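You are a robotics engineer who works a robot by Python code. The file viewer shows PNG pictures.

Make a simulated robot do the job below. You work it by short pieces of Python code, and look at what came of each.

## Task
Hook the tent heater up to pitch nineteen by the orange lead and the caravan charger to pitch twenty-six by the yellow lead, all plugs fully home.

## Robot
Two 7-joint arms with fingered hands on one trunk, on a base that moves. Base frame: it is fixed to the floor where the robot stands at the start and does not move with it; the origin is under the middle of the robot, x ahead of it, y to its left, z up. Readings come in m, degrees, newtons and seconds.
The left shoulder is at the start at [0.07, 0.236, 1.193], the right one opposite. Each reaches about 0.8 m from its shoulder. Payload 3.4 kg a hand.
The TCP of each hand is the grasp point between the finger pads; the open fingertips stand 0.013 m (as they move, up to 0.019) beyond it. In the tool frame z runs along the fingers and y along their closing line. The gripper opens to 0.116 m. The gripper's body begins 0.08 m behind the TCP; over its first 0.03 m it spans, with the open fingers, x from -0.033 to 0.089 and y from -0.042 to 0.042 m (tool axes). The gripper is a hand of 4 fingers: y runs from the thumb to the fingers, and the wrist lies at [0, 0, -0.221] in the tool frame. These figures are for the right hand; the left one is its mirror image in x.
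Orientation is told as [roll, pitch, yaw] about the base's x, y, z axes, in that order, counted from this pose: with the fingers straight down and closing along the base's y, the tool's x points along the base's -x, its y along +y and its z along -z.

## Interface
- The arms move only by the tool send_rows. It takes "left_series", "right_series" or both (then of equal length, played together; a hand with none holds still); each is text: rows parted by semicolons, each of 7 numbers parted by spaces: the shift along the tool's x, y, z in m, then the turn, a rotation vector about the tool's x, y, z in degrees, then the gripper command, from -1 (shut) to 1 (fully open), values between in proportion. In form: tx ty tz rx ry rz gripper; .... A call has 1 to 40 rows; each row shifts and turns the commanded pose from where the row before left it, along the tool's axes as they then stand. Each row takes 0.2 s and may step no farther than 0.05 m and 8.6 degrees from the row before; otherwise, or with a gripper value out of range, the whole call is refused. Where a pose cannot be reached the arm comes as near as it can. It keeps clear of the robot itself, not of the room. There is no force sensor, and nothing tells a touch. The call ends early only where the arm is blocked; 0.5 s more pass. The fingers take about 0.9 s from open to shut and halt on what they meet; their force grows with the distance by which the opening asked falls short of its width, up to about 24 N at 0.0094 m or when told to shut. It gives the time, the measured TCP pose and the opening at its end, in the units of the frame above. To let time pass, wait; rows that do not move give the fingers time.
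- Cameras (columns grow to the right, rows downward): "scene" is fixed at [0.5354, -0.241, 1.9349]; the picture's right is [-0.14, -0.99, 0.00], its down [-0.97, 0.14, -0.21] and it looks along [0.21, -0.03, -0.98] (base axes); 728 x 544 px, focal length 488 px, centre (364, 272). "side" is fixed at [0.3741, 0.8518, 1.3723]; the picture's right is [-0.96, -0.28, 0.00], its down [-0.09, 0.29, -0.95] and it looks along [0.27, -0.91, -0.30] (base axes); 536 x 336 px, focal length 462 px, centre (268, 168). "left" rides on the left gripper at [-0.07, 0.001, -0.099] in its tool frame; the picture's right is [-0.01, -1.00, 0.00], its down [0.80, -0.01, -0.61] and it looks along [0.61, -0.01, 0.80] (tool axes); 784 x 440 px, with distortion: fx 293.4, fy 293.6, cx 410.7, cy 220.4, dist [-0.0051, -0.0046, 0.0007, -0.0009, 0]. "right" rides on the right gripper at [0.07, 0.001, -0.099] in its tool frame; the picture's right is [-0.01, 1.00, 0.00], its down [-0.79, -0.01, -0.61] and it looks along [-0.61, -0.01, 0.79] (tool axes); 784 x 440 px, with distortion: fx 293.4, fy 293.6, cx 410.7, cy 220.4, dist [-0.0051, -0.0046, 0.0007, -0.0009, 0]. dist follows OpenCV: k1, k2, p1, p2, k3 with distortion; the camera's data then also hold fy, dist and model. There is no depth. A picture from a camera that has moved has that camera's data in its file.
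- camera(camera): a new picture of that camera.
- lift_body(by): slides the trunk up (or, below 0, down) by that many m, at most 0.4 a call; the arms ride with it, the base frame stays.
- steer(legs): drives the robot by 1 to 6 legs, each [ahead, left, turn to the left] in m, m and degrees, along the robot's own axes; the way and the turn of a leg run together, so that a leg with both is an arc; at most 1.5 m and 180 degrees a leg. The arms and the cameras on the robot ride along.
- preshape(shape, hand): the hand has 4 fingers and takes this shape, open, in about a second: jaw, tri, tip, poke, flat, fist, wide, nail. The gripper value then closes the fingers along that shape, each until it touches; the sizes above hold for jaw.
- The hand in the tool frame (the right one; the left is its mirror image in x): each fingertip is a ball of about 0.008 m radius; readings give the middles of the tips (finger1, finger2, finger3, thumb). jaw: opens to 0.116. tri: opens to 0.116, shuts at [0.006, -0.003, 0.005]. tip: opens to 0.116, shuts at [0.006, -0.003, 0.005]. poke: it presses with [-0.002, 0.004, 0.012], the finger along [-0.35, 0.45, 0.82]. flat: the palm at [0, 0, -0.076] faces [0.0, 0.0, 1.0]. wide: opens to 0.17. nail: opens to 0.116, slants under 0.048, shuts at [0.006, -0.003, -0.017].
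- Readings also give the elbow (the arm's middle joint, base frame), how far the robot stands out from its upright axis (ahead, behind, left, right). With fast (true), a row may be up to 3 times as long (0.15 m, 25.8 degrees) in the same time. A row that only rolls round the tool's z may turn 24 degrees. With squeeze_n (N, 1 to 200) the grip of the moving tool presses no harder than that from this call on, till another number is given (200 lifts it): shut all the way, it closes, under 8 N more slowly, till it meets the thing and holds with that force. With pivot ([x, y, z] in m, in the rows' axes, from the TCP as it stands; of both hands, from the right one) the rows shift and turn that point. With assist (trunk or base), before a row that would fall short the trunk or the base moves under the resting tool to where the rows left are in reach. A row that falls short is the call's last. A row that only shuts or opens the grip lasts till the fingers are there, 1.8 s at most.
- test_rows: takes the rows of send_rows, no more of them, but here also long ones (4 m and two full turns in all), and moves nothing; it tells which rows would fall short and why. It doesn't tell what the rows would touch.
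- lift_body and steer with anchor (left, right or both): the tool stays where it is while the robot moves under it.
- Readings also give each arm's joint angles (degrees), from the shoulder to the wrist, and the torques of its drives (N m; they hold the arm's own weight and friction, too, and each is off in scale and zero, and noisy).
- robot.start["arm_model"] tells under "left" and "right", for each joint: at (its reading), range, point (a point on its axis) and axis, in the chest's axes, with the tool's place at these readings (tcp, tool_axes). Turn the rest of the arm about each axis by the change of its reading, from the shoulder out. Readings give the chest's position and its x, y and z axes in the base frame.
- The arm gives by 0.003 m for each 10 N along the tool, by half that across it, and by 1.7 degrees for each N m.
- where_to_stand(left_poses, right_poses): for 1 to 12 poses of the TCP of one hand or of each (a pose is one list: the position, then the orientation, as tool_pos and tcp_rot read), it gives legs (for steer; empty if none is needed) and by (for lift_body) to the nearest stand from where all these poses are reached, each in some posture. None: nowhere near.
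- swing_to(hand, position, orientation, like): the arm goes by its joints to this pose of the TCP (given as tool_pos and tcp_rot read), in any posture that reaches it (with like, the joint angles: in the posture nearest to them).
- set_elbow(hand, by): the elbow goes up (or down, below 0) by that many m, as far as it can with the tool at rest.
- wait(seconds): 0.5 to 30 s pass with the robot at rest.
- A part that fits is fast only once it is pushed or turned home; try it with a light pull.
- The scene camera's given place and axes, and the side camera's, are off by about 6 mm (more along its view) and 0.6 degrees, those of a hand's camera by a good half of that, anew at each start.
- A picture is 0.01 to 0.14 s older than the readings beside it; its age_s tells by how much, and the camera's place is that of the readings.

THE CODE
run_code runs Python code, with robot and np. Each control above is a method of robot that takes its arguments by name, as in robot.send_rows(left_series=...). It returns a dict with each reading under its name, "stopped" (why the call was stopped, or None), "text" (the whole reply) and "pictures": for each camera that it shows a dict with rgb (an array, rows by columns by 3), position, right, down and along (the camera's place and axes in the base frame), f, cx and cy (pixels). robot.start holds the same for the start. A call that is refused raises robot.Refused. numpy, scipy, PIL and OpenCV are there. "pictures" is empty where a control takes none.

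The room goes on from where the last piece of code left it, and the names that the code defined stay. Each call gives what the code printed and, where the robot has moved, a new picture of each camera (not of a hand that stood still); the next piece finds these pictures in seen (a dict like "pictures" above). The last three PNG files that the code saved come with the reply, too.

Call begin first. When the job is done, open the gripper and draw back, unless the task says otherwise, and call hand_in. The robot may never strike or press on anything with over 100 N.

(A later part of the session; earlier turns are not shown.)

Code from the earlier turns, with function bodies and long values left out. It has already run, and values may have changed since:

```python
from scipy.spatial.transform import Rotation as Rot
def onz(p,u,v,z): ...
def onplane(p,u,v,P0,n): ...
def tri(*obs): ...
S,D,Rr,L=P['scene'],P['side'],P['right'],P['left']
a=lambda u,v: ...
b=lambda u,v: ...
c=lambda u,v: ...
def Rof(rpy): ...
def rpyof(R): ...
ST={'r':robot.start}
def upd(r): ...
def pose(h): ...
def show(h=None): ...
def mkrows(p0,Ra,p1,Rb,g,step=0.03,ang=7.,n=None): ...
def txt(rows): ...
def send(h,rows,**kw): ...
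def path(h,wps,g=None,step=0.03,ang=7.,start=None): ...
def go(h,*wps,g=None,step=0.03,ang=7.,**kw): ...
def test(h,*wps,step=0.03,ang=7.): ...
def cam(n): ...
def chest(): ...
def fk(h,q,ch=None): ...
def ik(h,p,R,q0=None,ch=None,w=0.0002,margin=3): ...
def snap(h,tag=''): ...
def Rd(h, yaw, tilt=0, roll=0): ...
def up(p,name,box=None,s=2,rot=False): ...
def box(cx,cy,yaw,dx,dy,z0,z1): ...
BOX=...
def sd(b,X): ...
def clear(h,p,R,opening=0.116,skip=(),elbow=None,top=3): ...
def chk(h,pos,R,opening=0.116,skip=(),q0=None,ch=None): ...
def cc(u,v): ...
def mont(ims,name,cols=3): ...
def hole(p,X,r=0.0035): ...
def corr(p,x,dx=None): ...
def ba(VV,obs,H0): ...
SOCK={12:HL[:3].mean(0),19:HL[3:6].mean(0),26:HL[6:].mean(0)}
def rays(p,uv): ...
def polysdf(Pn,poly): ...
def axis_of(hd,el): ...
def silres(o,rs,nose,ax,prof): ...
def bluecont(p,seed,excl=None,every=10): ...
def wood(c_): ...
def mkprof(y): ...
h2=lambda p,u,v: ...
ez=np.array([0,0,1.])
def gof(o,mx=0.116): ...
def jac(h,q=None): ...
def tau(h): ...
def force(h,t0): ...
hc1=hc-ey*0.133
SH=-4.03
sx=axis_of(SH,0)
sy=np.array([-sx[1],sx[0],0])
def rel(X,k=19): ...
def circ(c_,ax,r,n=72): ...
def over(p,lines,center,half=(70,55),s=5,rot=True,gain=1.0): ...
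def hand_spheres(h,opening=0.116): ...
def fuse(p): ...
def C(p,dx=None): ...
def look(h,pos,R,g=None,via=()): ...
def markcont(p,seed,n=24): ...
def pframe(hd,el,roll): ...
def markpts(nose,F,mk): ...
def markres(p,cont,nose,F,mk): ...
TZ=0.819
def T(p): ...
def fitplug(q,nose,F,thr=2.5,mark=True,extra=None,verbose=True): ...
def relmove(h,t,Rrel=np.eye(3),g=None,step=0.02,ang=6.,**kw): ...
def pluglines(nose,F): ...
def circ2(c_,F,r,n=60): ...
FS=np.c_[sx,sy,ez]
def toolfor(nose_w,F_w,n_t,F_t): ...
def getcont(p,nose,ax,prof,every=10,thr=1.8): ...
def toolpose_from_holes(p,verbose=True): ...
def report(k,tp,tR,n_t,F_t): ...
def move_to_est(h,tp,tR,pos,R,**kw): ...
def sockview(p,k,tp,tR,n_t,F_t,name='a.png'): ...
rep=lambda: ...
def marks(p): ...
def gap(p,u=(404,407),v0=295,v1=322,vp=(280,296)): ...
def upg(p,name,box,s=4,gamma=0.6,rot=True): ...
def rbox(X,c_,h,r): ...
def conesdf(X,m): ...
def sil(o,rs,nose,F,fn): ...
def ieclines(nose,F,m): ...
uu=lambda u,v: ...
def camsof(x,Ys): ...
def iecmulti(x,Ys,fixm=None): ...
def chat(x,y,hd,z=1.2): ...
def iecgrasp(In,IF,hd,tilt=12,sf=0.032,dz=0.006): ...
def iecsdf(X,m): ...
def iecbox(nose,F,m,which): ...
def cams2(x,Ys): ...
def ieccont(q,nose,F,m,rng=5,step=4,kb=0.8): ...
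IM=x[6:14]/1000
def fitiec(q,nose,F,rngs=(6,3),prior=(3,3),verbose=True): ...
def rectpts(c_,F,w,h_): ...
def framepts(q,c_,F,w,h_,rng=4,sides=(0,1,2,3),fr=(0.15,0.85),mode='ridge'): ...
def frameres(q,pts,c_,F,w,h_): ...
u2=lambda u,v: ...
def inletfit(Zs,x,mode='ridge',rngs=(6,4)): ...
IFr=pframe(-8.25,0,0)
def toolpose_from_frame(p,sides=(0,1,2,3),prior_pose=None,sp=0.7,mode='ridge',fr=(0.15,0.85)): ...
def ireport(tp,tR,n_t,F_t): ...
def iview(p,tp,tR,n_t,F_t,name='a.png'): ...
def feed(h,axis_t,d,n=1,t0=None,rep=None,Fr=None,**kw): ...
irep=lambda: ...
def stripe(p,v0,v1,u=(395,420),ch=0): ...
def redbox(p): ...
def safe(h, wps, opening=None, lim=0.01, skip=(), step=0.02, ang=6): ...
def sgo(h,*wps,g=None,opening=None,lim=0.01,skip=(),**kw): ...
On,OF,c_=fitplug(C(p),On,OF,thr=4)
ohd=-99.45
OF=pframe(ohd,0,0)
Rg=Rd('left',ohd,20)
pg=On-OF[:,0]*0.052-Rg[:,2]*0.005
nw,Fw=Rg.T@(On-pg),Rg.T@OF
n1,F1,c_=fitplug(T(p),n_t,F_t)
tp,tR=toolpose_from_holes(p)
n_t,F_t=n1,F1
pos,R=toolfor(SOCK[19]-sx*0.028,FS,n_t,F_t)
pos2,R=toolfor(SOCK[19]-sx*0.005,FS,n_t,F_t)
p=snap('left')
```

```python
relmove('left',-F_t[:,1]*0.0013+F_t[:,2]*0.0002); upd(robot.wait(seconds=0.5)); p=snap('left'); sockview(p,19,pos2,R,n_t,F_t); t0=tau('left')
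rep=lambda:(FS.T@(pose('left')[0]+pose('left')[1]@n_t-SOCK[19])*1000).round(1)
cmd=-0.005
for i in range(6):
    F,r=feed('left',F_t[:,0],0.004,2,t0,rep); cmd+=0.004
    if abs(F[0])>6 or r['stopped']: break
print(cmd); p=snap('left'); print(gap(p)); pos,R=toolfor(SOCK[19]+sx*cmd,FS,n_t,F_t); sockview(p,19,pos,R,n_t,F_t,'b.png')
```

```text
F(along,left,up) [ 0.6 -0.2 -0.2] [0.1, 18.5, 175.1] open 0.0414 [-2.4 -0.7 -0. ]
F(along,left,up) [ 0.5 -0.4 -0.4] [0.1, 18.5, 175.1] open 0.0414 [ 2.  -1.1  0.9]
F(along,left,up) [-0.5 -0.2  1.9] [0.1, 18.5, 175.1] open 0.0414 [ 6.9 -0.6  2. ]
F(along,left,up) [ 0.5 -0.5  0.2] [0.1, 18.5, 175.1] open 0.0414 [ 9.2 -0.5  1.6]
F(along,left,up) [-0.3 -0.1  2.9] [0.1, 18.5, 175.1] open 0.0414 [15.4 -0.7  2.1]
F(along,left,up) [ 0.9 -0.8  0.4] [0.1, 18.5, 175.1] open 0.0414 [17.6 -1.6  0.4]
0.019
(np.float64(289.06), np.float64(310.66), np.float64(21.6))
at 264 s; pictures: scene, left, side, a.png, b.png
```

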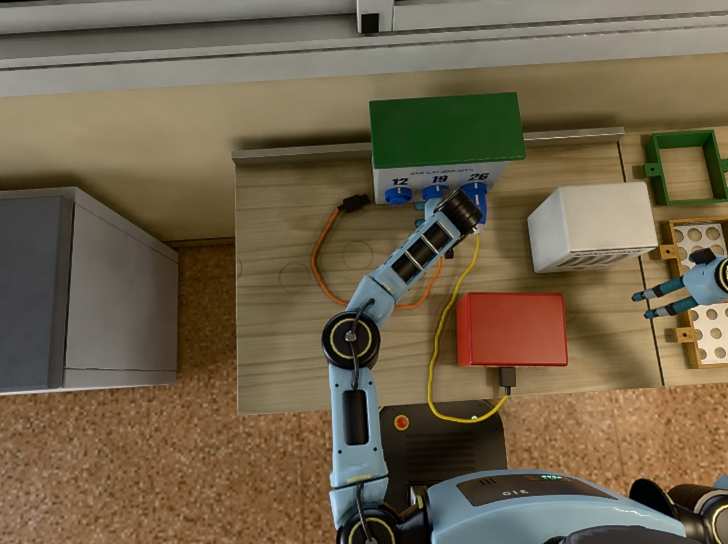

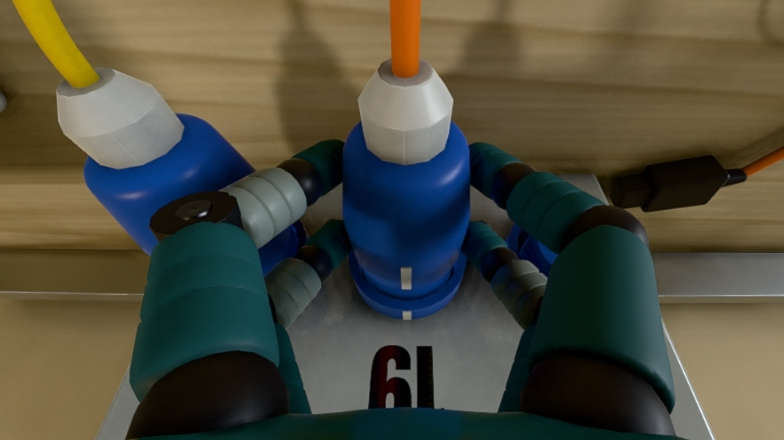

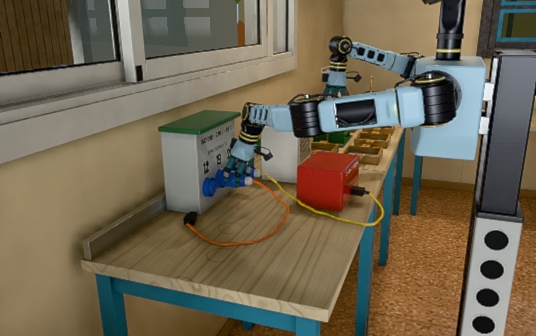

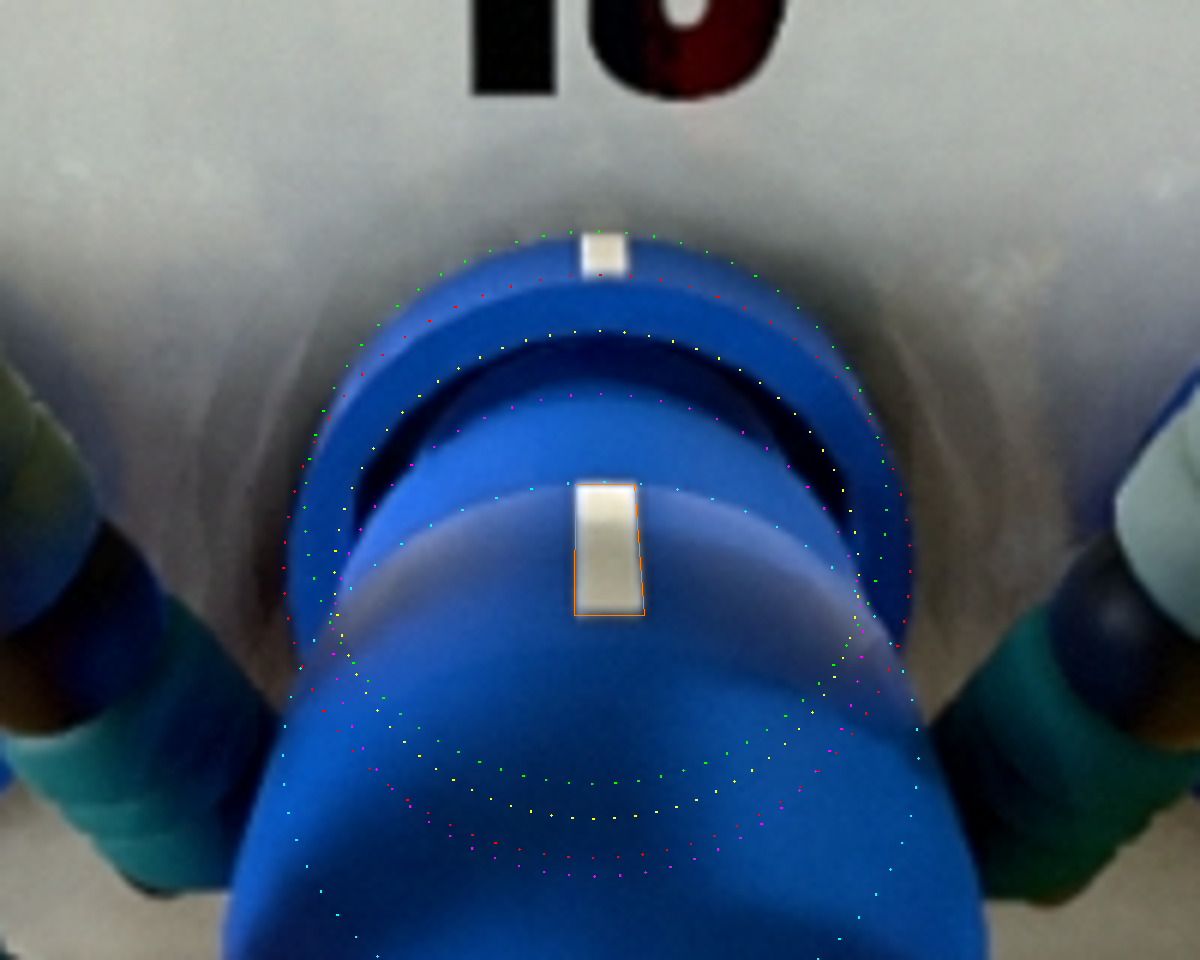

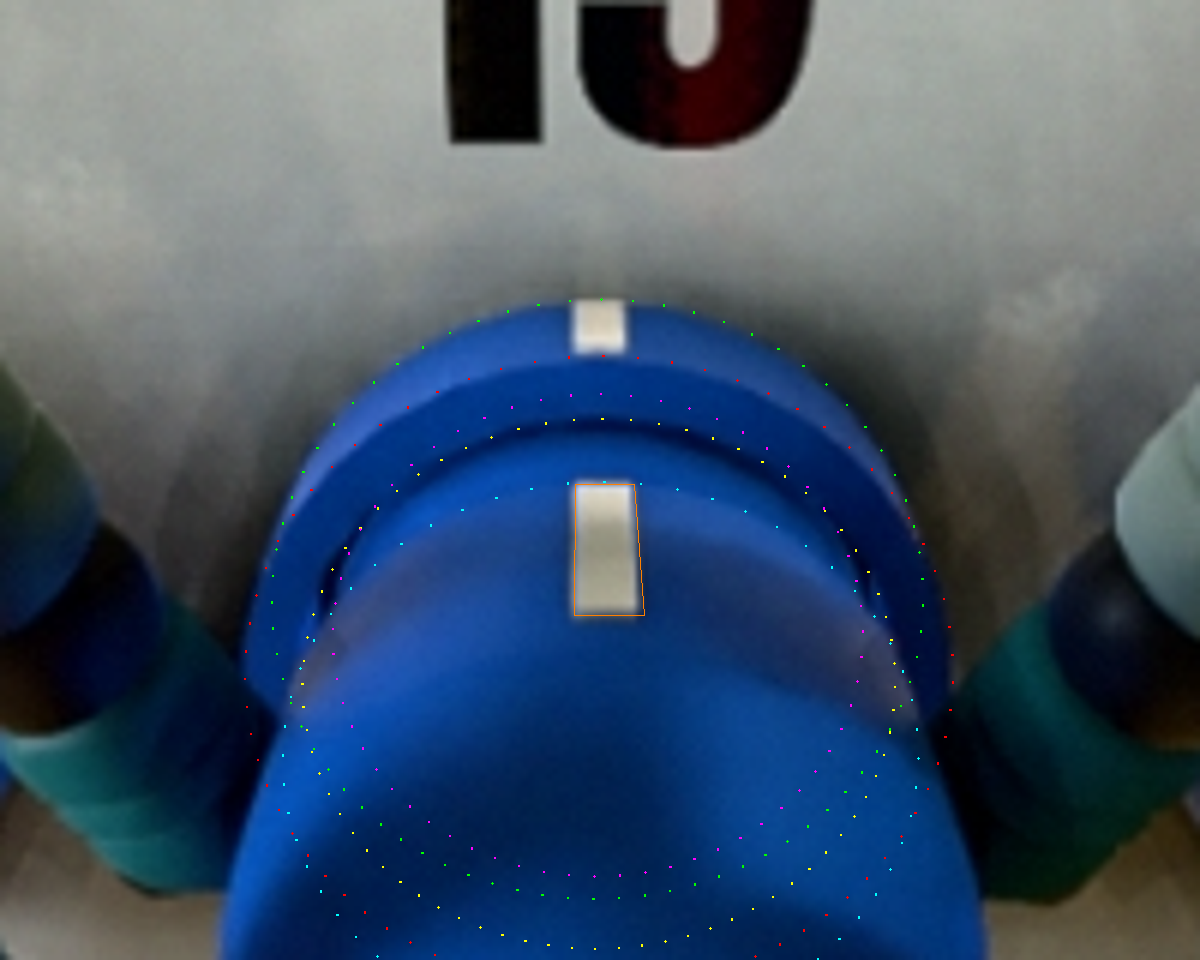

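```python
for i in range(12):
    F,r=feed('left',F_t[:,0],0.002,1,t0,rep); cmd+=0.002
    p=snap('left'); print('  cmd',round(cmd,4),[float(g) for g in gap(p)])
    if abs(F[0])>20 or r['stopped']: break
F,r=feed('left',F_t[:,0],0.0235-cmd,3,t0,rep); cmd=0.0235; print([float(g) for g in gap(snap('left'))])
for i in range(3):
    F,r=feed('left',F_t[:,0],-0.002,1,t0,rep); cmd-=0.002
    p=snap('left'); print('  cmd',round(cmd,4),[float(g) for g in gap(p)])
    if F[0]<-6: break
```

```text
F(along,left,up) [ 0.1 -0.5  3.3] [0.1, 18.4, 175.1] open 0.0414 [19.5 -1.4  1.1]
  cmd 0.021 [288.78, 309.35, 20.58]
F(along,left,up) [ 0.4 -0.3  0.6] [0.2, 18.5, 175.2] open 0.0414 [22.3  0.1  0.2]
  cmd 0.023 [289.05, 308.67, 19.61]
F(along,left,up) [ 2.6 -0.5  2. ] [0.2, 18.5, 175.2] open 0.0414 [22.5  0.   0.1]
  cmd 0.025 [289.03, 308.74, 19.71]
F(along,left,up) [ 7.3 -1.1  4.6] [0.1, 18.5, 175.3] open 0.0414 [22.2 -0.5  0.3]
  cmd 0.027 [289.36, 309.94, 20.58]
F(along,left,up) [11.9 -1.1  7.5] [0.1, 18.5, 175.2] open 0.0414 [22.5 -0.7  0.3]
  cmd 0.029 [288.85, 309.46, 20.61]
F(along,left,up) [15.  -1.1  8.6] [0.0, 18.5, 175.2] open 0.0414 [22.5 -0.6  0.4]
  cmd 0.031 [288.75, 309.49, 20.74]
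F(along,left,up) [21.2 -1.7 12.1] [0.0, 18.4, 175.1] open 0.0414 [22.8  0.1 -0.3]
  cmd 0.033 [288.53, 309.15, 20.61]
F(along,left,up) [ 1.9 -0.1  4.4] [0.0, 18.7, 175.0] open 0.0414 [21.4 -0.2 -0.2]
[289.35, 309.98, 20.63]
F(along,left,up) [-0.7 -0.7  4.2] [0.0, 18.7, 175.0] open 0.0414 [21.2 -0.4 -0.2]
  cmd 0.0215 [289.35, 309.87, 20.52]
F(along,left,up) [-5.  -0.1  2.5] [0.1, 18.7, 175.1] open 0.0413 [21.  -0.2 -0.2]
  cmd 0.0195 [289.54, 310.03, 20.49]
F(along,left,up) [-9.1 -0.4  0.9] [0.1, 18.8, 175.2] open 0.0413 [21.2 -1.1  0. ]
  cmd 0.0175 [289.61, 310.0, 20.39]
at 270 s; pictures: scene, left, side
```

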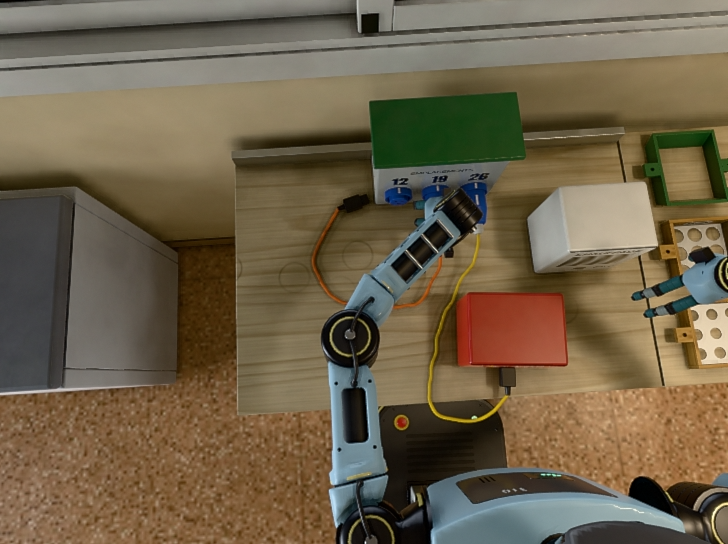

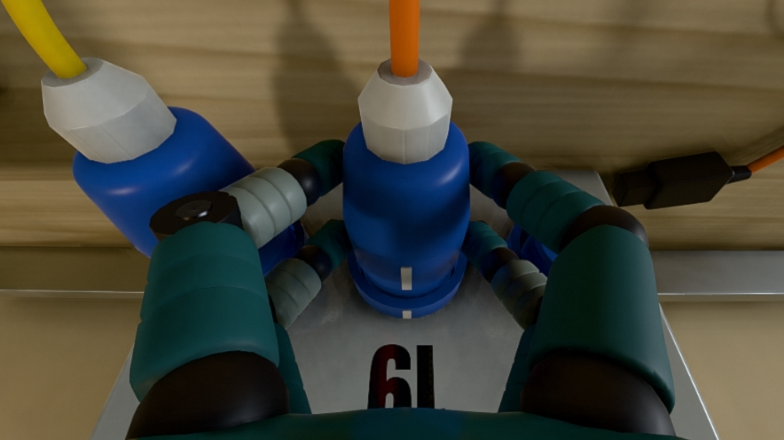

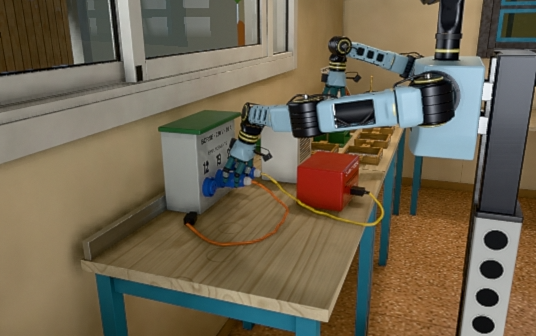

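```python
F,r=feed('left',F_t[:,0],0.008,3,t0,rep); F,r=feed('left',F_t[:,0],-0.003,1,t0,rep)
send('left',[[0]*6+[gof(0.059)]]); upd(robot.wait(seconds=0.5)); print(ST['r']['left_fingertips'])
relmove('left',[0,0,-0.06],step=0.012); r=send('left',[[0]*6+[gof(0.1)]]); upd(robot.wait(seconds=0.5)); p=snap('left'); show('left')
BOX['oplug']=box(*(SOCK[19]+sx*(0.0226-0.055))[:2],SH,0.11,0.052,0.868,0.92)
try:
    tp,tR=toolpose_from_holes(p)
except Exception as e:
    print(e); tp,tR=pose('left')
n2,F2,c_=fitplug(T(p),tR.T@(SOCK[19]+sx*0.023-tp),tR.T@FS); report(19,tp,tR,n2,F2)
over(T(p),pluglines(n2,F2),(410,200),half=(200,140),s=3,gain=1.5).save('a.png')
```

```text
F(along,left,up) [ 5.1 -1.5  5.8] [0.0, 18.6, 175.0] open 0.0417 [22.6 -0.4 -0.7]
F(along,left,up) [ 1.  -0.7  4.7] [0.0, 18.7, 175.0] open 0.0413 [22.4 -0.3 -0.7]
[[-0.0187, 0.0368, 0.0047], [0.0195, 0.0377, 0.0049], [0.0191, -0.0383, 0.0048], [-0.0192, -0.0379, 0.0042]]
left [0.8497, -0.4469, 0.9573] [0.1, 18.5, 175.1] open 0.0996 jaw q [85.3, 14.8, -88.7, 66.4, -109.1, 76.8, 144.0] elbow [0.5862, -0.2007, 1.1786] tau [17.98, -0.12, 5.19, 0.06, -0.14, -0.12, 0.03]
t 276.3 base [0.2219, -0.444, -5.6] chest [0.226, -0.4467, 1.2007]
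holes [1] dx [ 0.02  0.01  0.03  0.   -0.   -0.  ] res 0.01
fit n 66 rms 0.71 sig [0.23 0.16 0.5  0.21 0.49 0.15]
nose (along,left,up) mm [21.47 -0.25  2.26] roll,pitch,yaw [-0.2  -1.21  0.14]
at 276 s; pictures: scene, left, side, a.png
```

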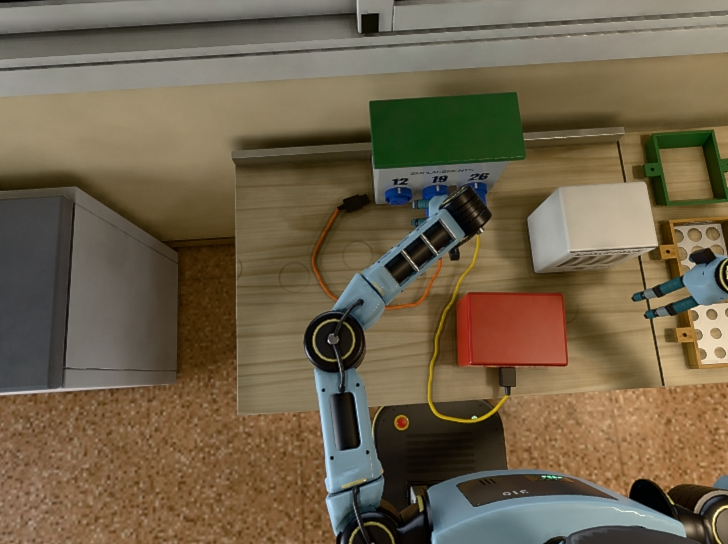

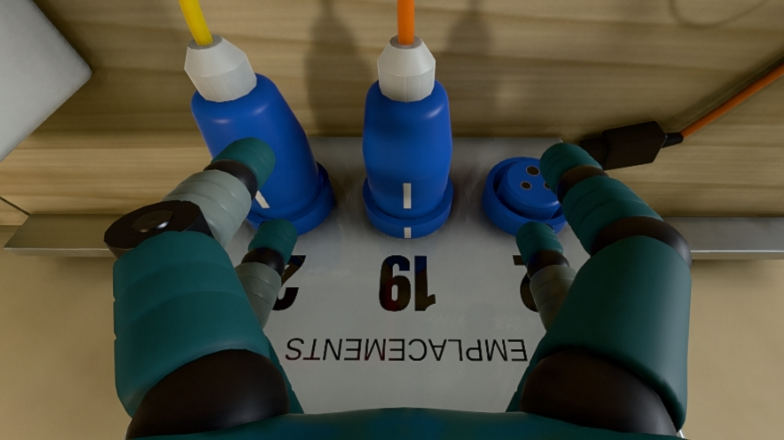

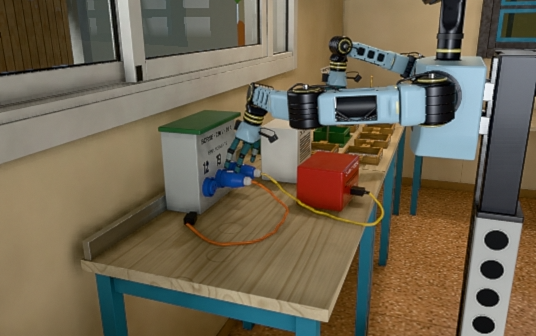

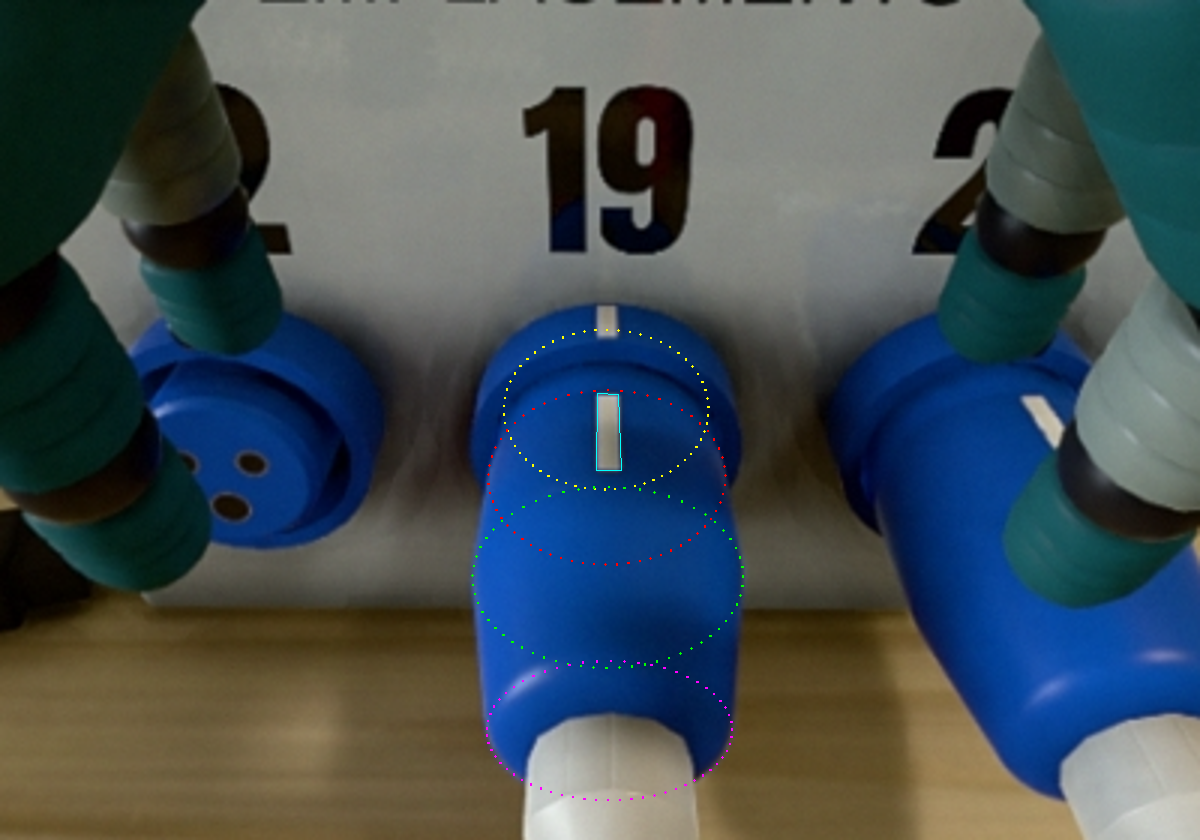

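```python
sgo('left',((0.80,-0.42,0.99),None),((0.76,-0.24,0.98),Rd('left',-60,12)))
cx_=IFr[:,0]; bk=np.array([0.6634,-0.568,0]); Rq=Rd('right',-8.25,-10)
BOX['charger']=box(*(bk-cx_*0.075)[:2],-8.25,0.15,0.2,TZ,0.951)
pre=bk+cx_*(0.0276+0.015)+ez*0.905
print(clear('right',pre,Rq,0.04,top=5),clear('right',pre-cx_*0.015,Rq,0.04,top=5))
chk('right',pre,Rq,0.04)
_=test('right',((0.66,-0.62,1.08),Rd('right',5,-5)),(pre+ez*0.1,Rq),(pre,Rq))
```

```text
worst (0.027, 'yplug', 'tip', array([ 0.837, -0.44 ,  0.965])) q [ 83.  59. -82.  98. -90.  81.  73.]
[(0.014, 'charger', 'tip'), (0.032, 'heater', 'fing'), (0.061, 'yplug', 'fing'), (0.068, 'table', 'tip'), (0.091, 'oplug', 'fing')] [(-0.001, 'charger', 'tip'), (0.034, 'heater', 'fing'), (0.068, 'table', 'tip'), (0.075, 'yplug', 'fing'), (0.1, 'oplug', 'fing')]
[ 0.706 -0.574  0.905] [ 73.  21. -80.  75. -98.  96. 145.] 0.0 0.0 el [ 0.52 -0.78  1.13] [(0.014, 'charger', 'tip'), (0.032, 'heater', 'fing'), (0.061, 'yplug', 'fing')]
15 rows: every row is in reach
right fingertips at the last pose, as now bent (base frame): [[0.695, -0.506, 0.905], [0.732, -0.511, 0.898], [0.713, -0.642, 0.897], [0.676, -0.637, 0.905]]
at 279 s; pictures: scene, left, side
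```

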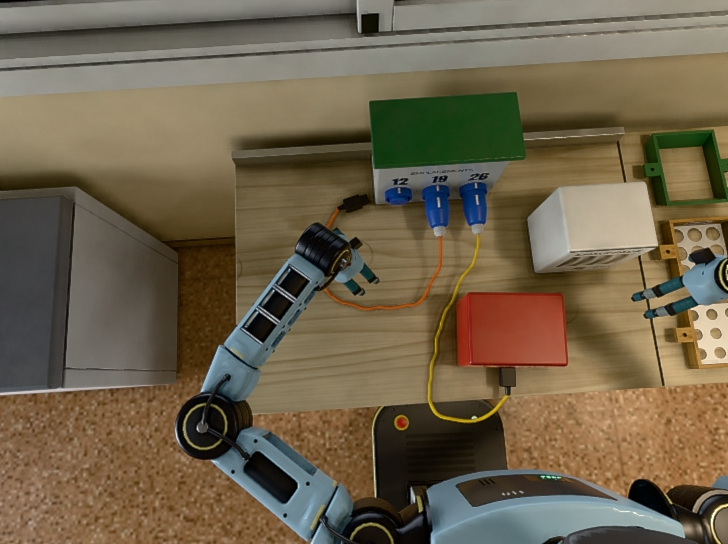

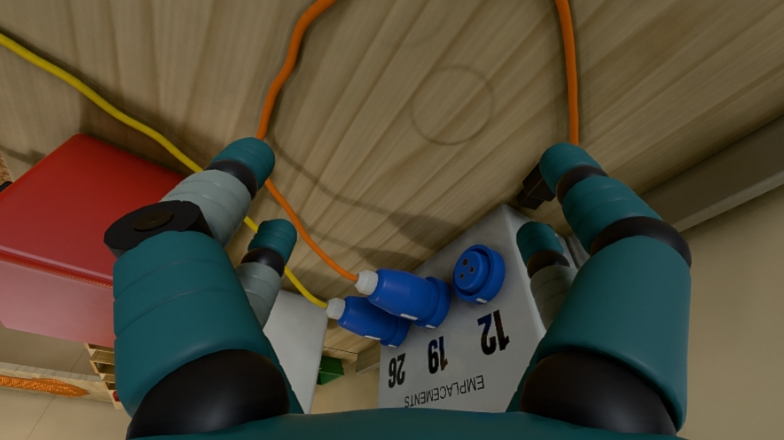

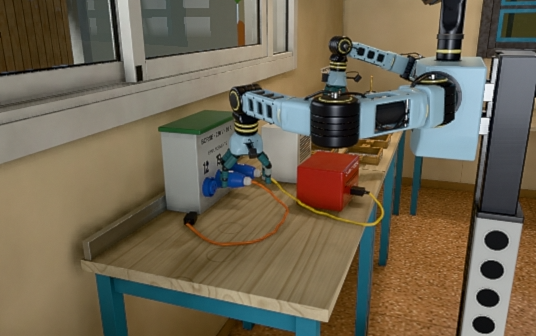

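```python
BOX['heater']=box(hc1[0],hc1[1],-4.3,0.138,0.178,TZ,1.021)
sgo('right',((0.66,-0.62,1.08),Rd('right',5,-5)),g=gof(0.04)); sgo('right',(pre+ez*0.1,Rq),(pre,Rq),step=0.015,lim=0.008); tr0=tau('right')
go('right',(pre-cx_*0.036,Rq),step=0.003); print(force('right',tr0)); 
go('right',(pre-cx_*0.015,Rq),step=0.01); BOX['charger']['c']=BOX['charger']['c']-cx_*0.021
sgo('right',(pre-cx_*0.015+ez*0.14,Rq),((0.62,-0.80,1.09),Rd('right',30,0)),lim=0.004,step=0.02)
sc3=cam('scene'); print(redbox(S),redbox(sc3)); mont([upg(S,None,(440,280,590,400),s=4,gamma=1,rot=False),upg(sc3,None,(440,280,590,400),s=4,gamma=1,rot=False)],'b.png',2)
```

```text
worst (0.049, 'heater', 'tip', array([ 0.631, -0.765,  1.072])) q [ 90.  35. -73.  96. -84. 110. 142.]
worst (0.014, 'charger', 'tip', array([ 0.706, -0.574,  0.955])) q [ 84.  22. -95.  75. -86.  87. 146.]
[-9.5453  2.0247 -2.32  ]
worst (0.018, 'charger', 'tip', array([ 0.688, -0.573,  0.94 ])) q [ 99.  70. -81. 109. -81. 105.  95.]
(array([511.24, 333.79]), np.float64(296.7)) (array([511.92, 336.99]), np.float64(299.76))
at 294 s; pictures: scene, right, side, b.png
```

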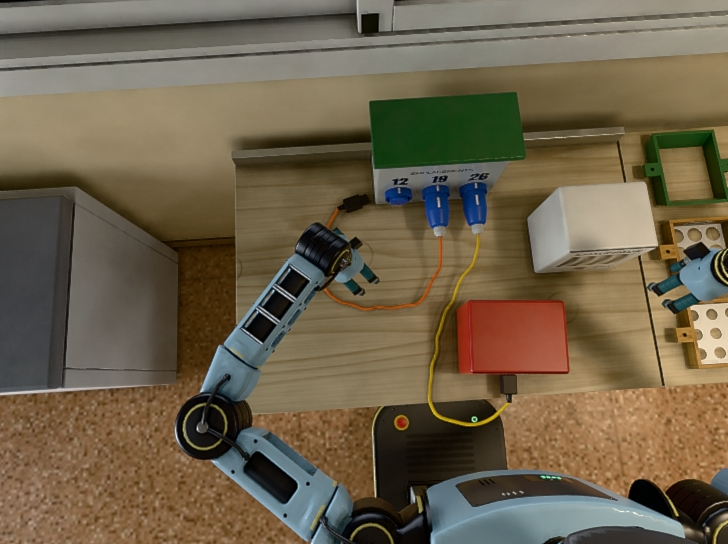

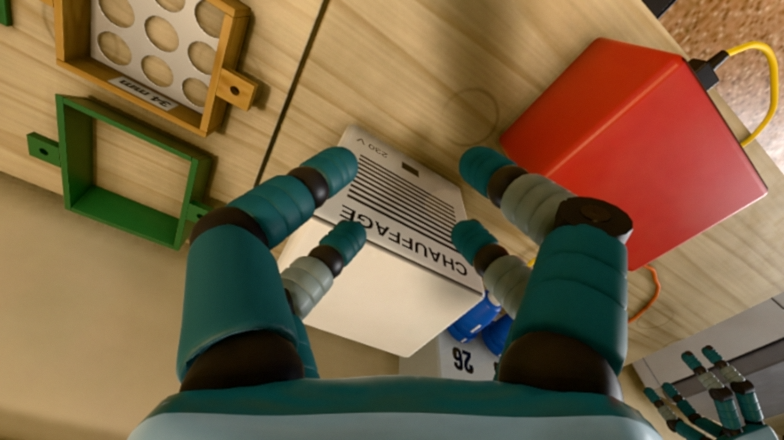

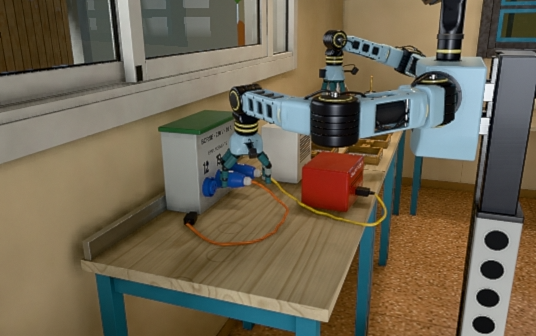

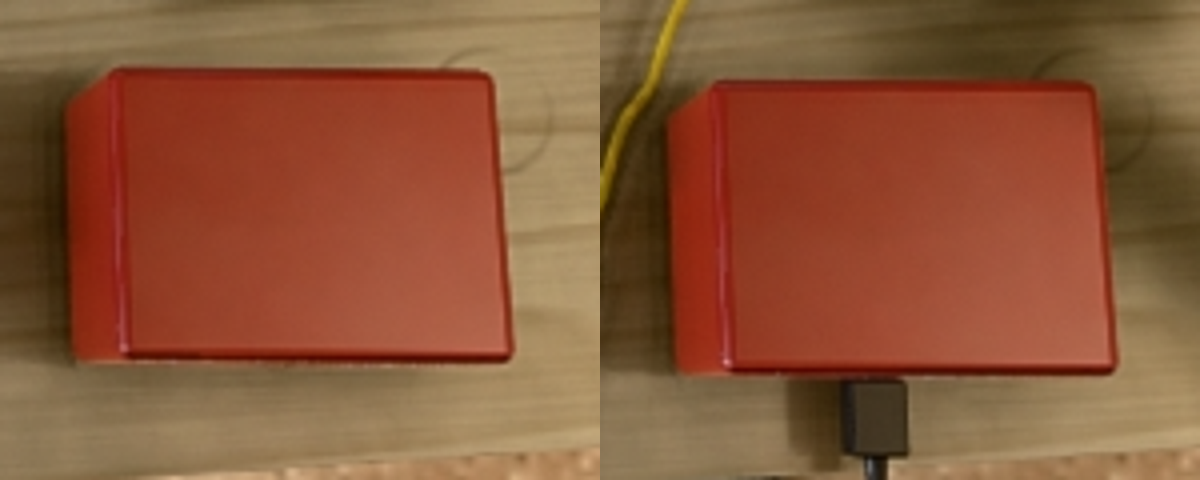

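```python
BOX['charger']['c']=BOX['charger']['c']+cx_*0.0048
upd(robot.steer(legs=[[0.085,0.02,0]])); show()
print(onz(sc3,353,203,0.835)+[0.004,0.006,0],onz(sc3,367,199,0.835)+[0.004,0.006,0],onz(sc3,339,208,0.83)+[0.004,0.006,0])
sgo('left',((0.90,-0.22,0.90),Rd('left',-78,15)),g=gof(0.06)); upd(robot.wait(seconds=0.5)); O=[snap('left')]; show('left')
upg(O[0],'a.png',(260,60,560,300),s=4,gamma=0.6,rot=False)
```

```text
left [0.8456, -0.2267, 0.9807] [-0.1, 12.2, 119.8] open 0.0996 jaw q [86.8, 59.9, -86.4, 98.1, -88.1, 79.2, 73.0] elbow [0.5802, 0.0032, 1.1924] tau [12.95, -0.17, 5.65, -0.18, 0.01, -0.12, -0.02]
right [0.7041, -0.7881, 1.091] [0.1, -0.1, 29.7] open 0.0402 jaw q [100.5, 70.4, -82.0, 109.4, -80.5, 105.4, 95.5] elbow [0.4461, -0.9303, 1.2262] tau [8.65, -2.26, 6.85, -0.61, -0.05, -0.11, -0.06]
t 296.2 base [0.313, -0.4312, -5.3] chest [0.3084, -0.4332, 1.2]
[ 0.9419 -0.2654  0.835 ] [ 0.9472 -0.2998  0.835 ] [ 0.9359 -0.2308  0.83  ]
worst (0.061, 'table', 'tip', array([ 0.9 , -0.22,  0.9 ])) q [ 78.  48. -86.  72. -85.  72.  39.]
left [0.9014, -0.2215, 0.9004] [0.0, 14.9, 101.9] open 0.0598 jaw q [77.9, 48.5, -86.7, 73.4, -84.6, 72.3, 39.7] elbow [0.6137, -0.0387, 1.1623] tau [15.78, 1.22, 5.51, 0.54, 0.07, -0.1, 0.03]
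t 298.0 base [0.313, -0.4312, -5.3] chest [0.31, -0.4339, 1.2002]
at 298 s; pictures: scene, right, left, side, a.png
```

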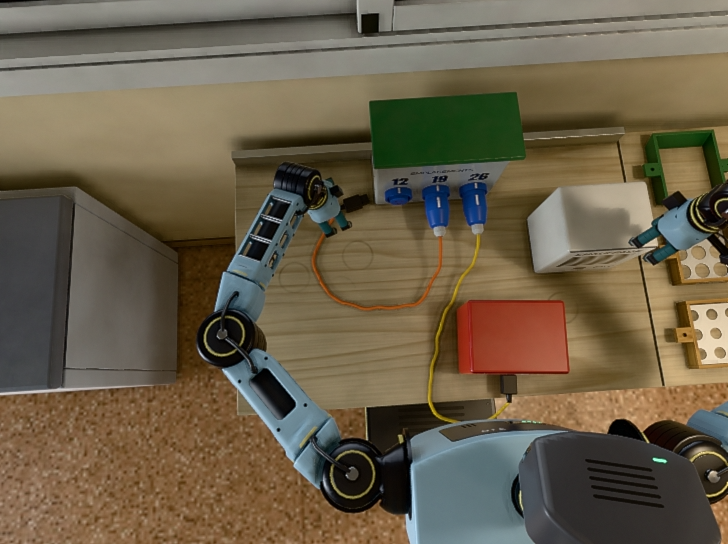

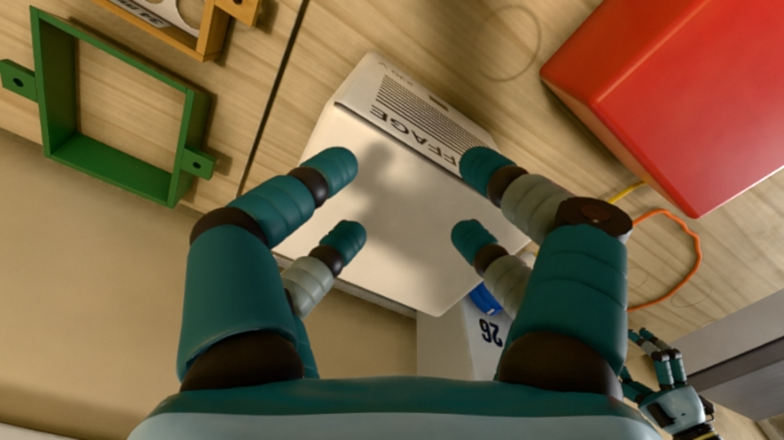

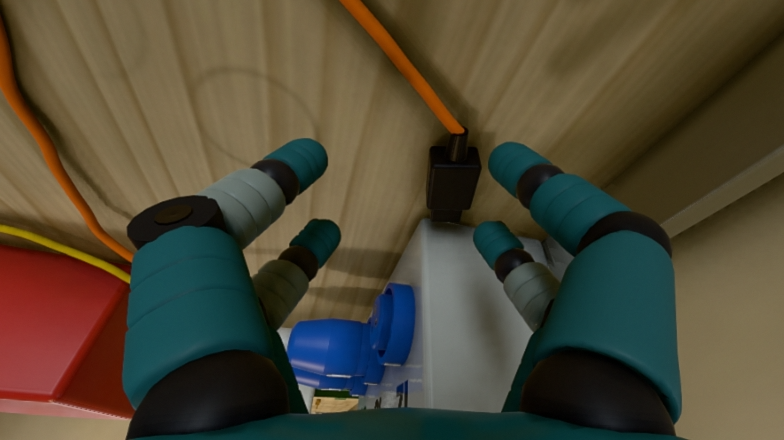

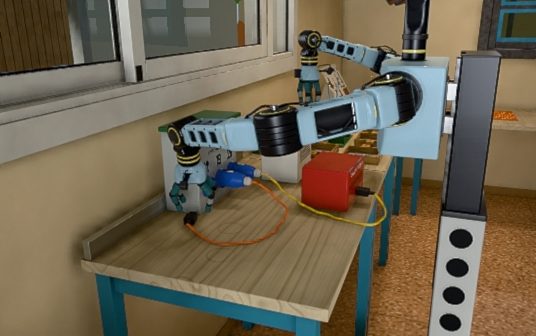

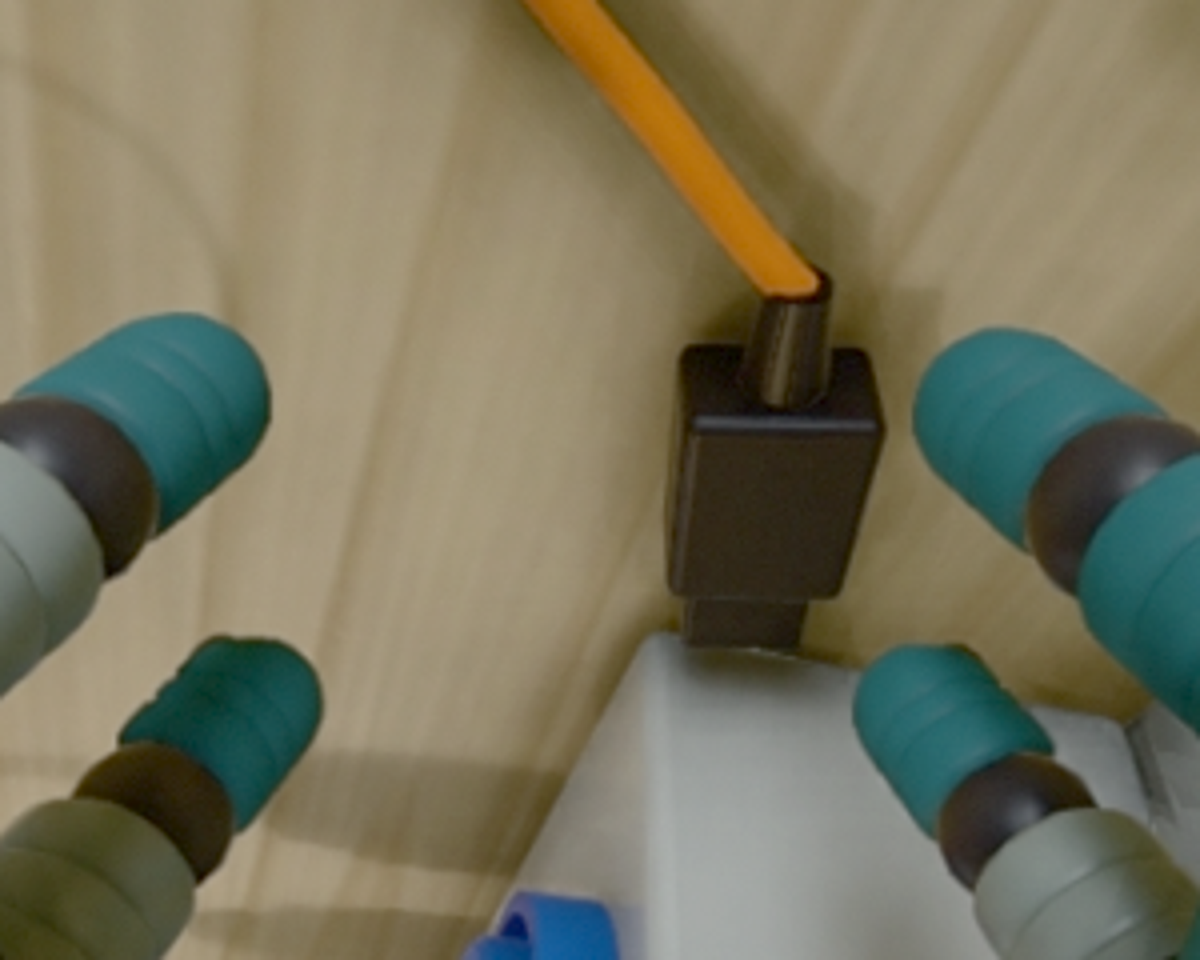

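```python
q=C(O[0]); uo=lambda u,v:(260+u/4-0.4,60+v/4-0.4)
A_=onz(q,*uo(742,650),0.8382); B_=onz(q,*uo(785,425),0.8417); d_=A_-B_; hd_=np.degrees(np.arctan2(d_[1],d_[0])); print(A_,B_,hd_)
In=np.r_[A_[:2],0.8307]; In,IF,c_=fitiec(q,In,pframe(hd_,0,0),prior=(2,1)); e_=Rot.from_matrix(IF).as_euler('xyz',degrees=True); print(In,e_)
ihd=e_[2]; IF=pframe(ihd,0,0); In[2]=0.8307
pg,Rg=iecgrasp(In,IF,ihd,tilt=15,sf=0.0335,dz=0.0068); print(pg,pg+Rg@np.array([-0.019,0,0.005]))
chk('left',pg,Rg,0.05,skip=('table',))
sgo('left',(pg+ez*0.03-IF[:,0]*0.004,Rg),g=gof(0.05)); upd(robot.wait(seconds=0.5)); p=snap('left'); O.append(p)
tp,tR=pose('left'); n_t,F_t,c_=fitiec(T(p),tR.T@(In-tp),tR.T@IF); print(tp+tR@n_t,Rot.from_matrix(tR@F_t).as_euler('xyz',degrees=True))
over(T(p),ieclines(n_t,F_t,IM),(410,190),half=(150,120),s=4,gain=2).save('a.png')
```

```text
[ 0.9489 -0.3012  0.8382] [ 0.936  -0.2426  0.8417] -77.58398551248003
iec n 101 rms 0.95 sig [0.08 0.19 0.14 0.25 0.21 0.11]
[ 0.949  -0.3021  0.8299] [  0.2759   0.2919 -78.3636]
[ 0.9383 -0.25    0.8374] [ 0.9349 -0.2333  0.8277]
[ 0.938 -0.25   0.837] [ 73.  32. -87.  49. -84.  68.  30.] 0.0 0.0 el [ 0.65 -0.11  1.13] [(0.04, 'pillar', 'block'), (0.053, 'roof', 'wrist'), (0.055, 'socks', 'fing')]
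worst (0.029, 'table', 'tip', array([ 0.938, -0.246,  0.867])) q [ 76.  35. -87.  54. -84.  71.  33.]
iec n 122 rms 0.43 sig [0.08 0.06 0.11 0.21 0.15 0.07]
[ 0.9476 -0.3015  0.8297] [ -0.3178   0.5501 -78.6198]
at 300 s; pictures: scene, left, side, a.png
```

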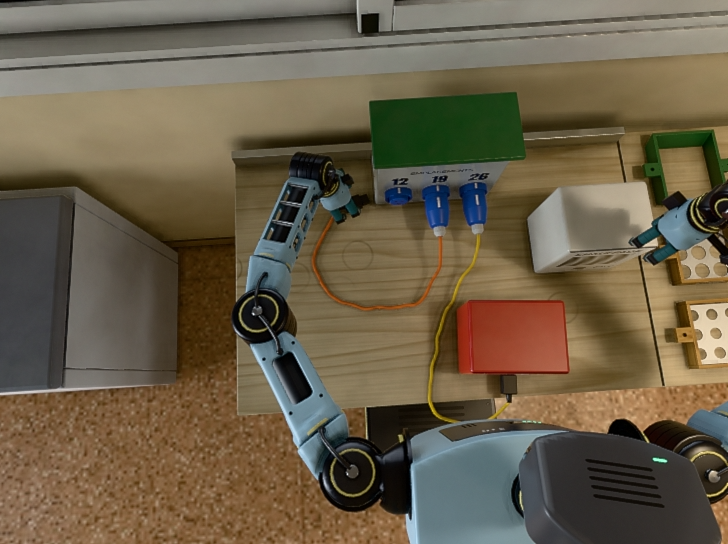

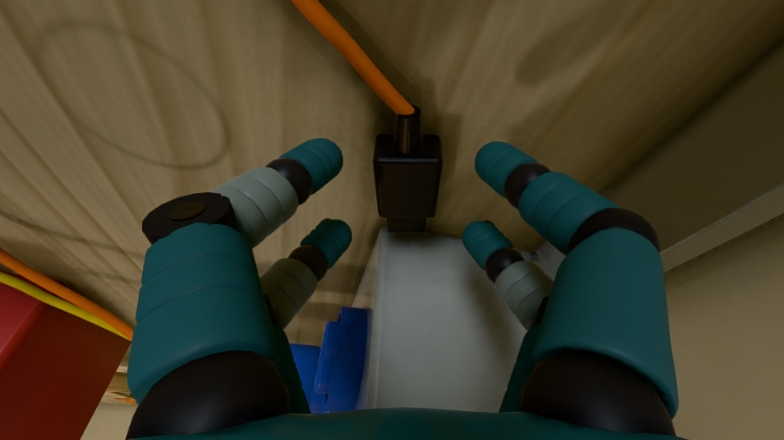

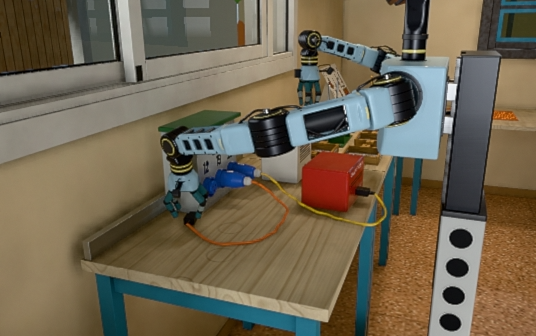

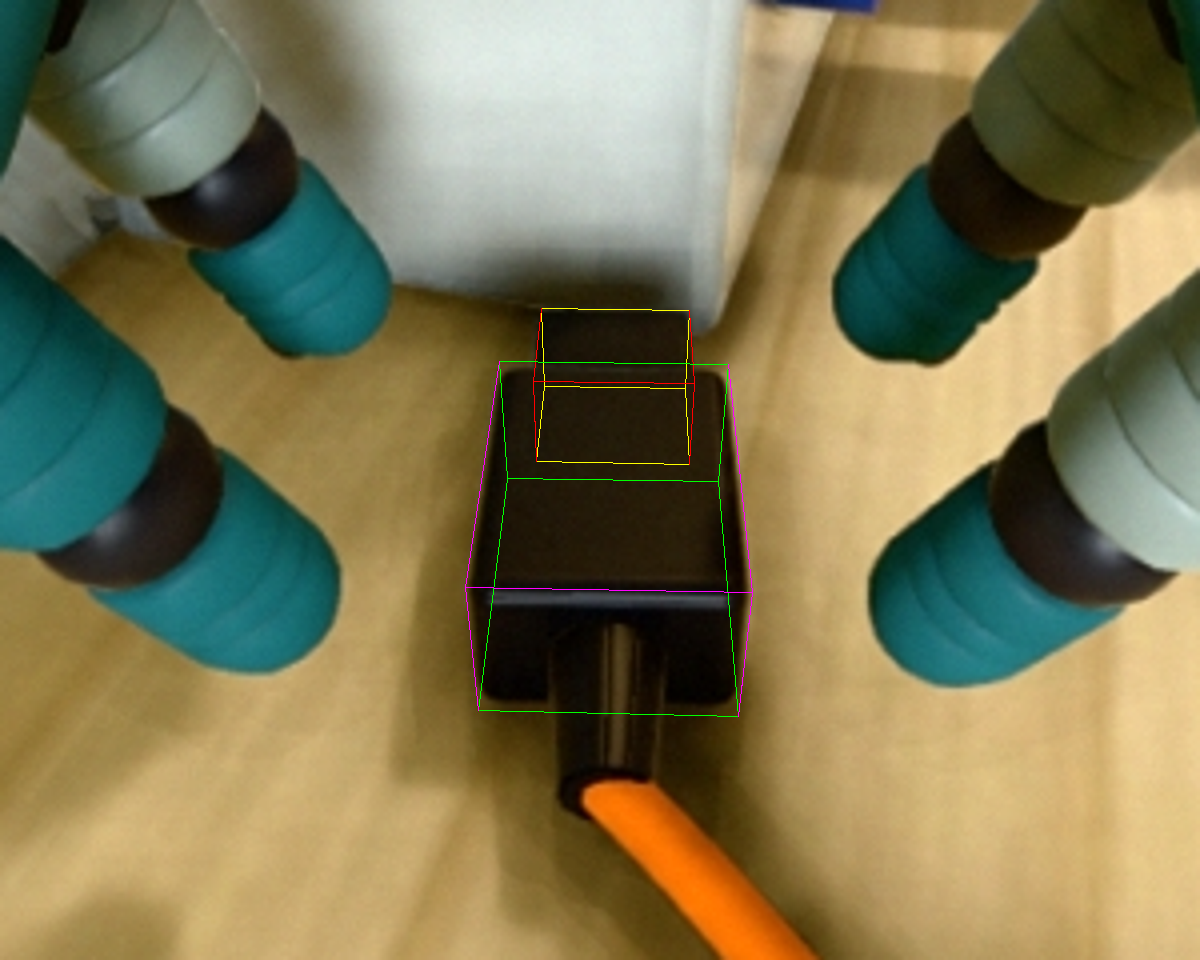

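```python
nw,Fw=Rg.T@(In-pg),Rg.T@IF; upt=Rg.T@ez
relmove('left',n_t-nw-(-upt*0.003)*(-1)*(-1)*(-1) if False else n_t-(nw-upt*0.003),step=0.008); upd(robot.wait(seconds=0.5)); p=snap('left'); tl0=tau('left')
n_t,F_t,c_=fitiec(T(p),nw-upt*0.003,Fw); print(n_t-nw,np.degrees(Rot.from_matrix(Fw.T@F_t).as_rotvec()))
relmove('left',n_t-nw,step=0.002); upd(robot.wait(seconds=0.5)); p=snap('left'); show('left'); print('F',force('left',tl0))
n_t,F_t,c_=fitiec(T(p),nw,Fw); print('before',n_t-nw,np.degrees(Rot.from_matrix(Fw.T@F_t).as_rotvec()))
assert np.linalg.norm(n_t-nw)<0.0015
for o in (0.038,0.028,0.018,0.008):
    r=send('left',[[0]*6+[gof(o)]]); print(o,r['left_opening'],r['left_fingertips'])
r=send('left',[[0]*6+[-1]]); upd(robot.wait(seconds=0.5)); print(ST['r']['left_fingertips']); show('left'); p=snap('left')
n1,F1,c_=fitiec(T(p),n_t,F_t); print('after',n1,np.degrees(Rot.from_matrix(Fw.T@F1).as_rotvec()))
over(T(p),ieclines(n1,F1,IM),(410,200),half=(150,120),s=4,gain=2).save('a.png')
```

```text
iec n 109 rms 0.37 sig [0.09 0.07 0.1  0.23 0.14 0.08]
[-0.0001 -0.      0.003 ] [-0.2592  0.3348 -0.3813]
left [0.9392, -0.2502, 0.8389] [0.0, 14.9, 101.9] open 0.0492 jaw q [72.9, 33.3, -86.8, 51.1, -84.3, 67.7, 31.5] elbow [0.6446, -0.0999, 1.1297] tau [14.3, 0.92, 3.43, 0.68, 0.02, -0.12, 0.05]
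t 303.1 base [0.313, -0.4312, -5.3] chest [0.3094, -0.4354, 1.2007]
F [ 0.714  -0.9131 -6.015 ]
iec n 116 rms 0.41 sig [0.08 0.07 0.09 0.21 0.13 0.08]
before [-0.0002  0.0005  0.002 ] [-0.2132  0.4192 -0.4246]
Traceback (most recent call last):
  File "code69", line 7, in <module>
    assert np.linalg.norm(n_t-nw)<0.0015
           ^^^^^^^^^^^^^^^^^^^^^^^^^^^^^
AssertionError
at 303 s; pictures: scene, left, side
```

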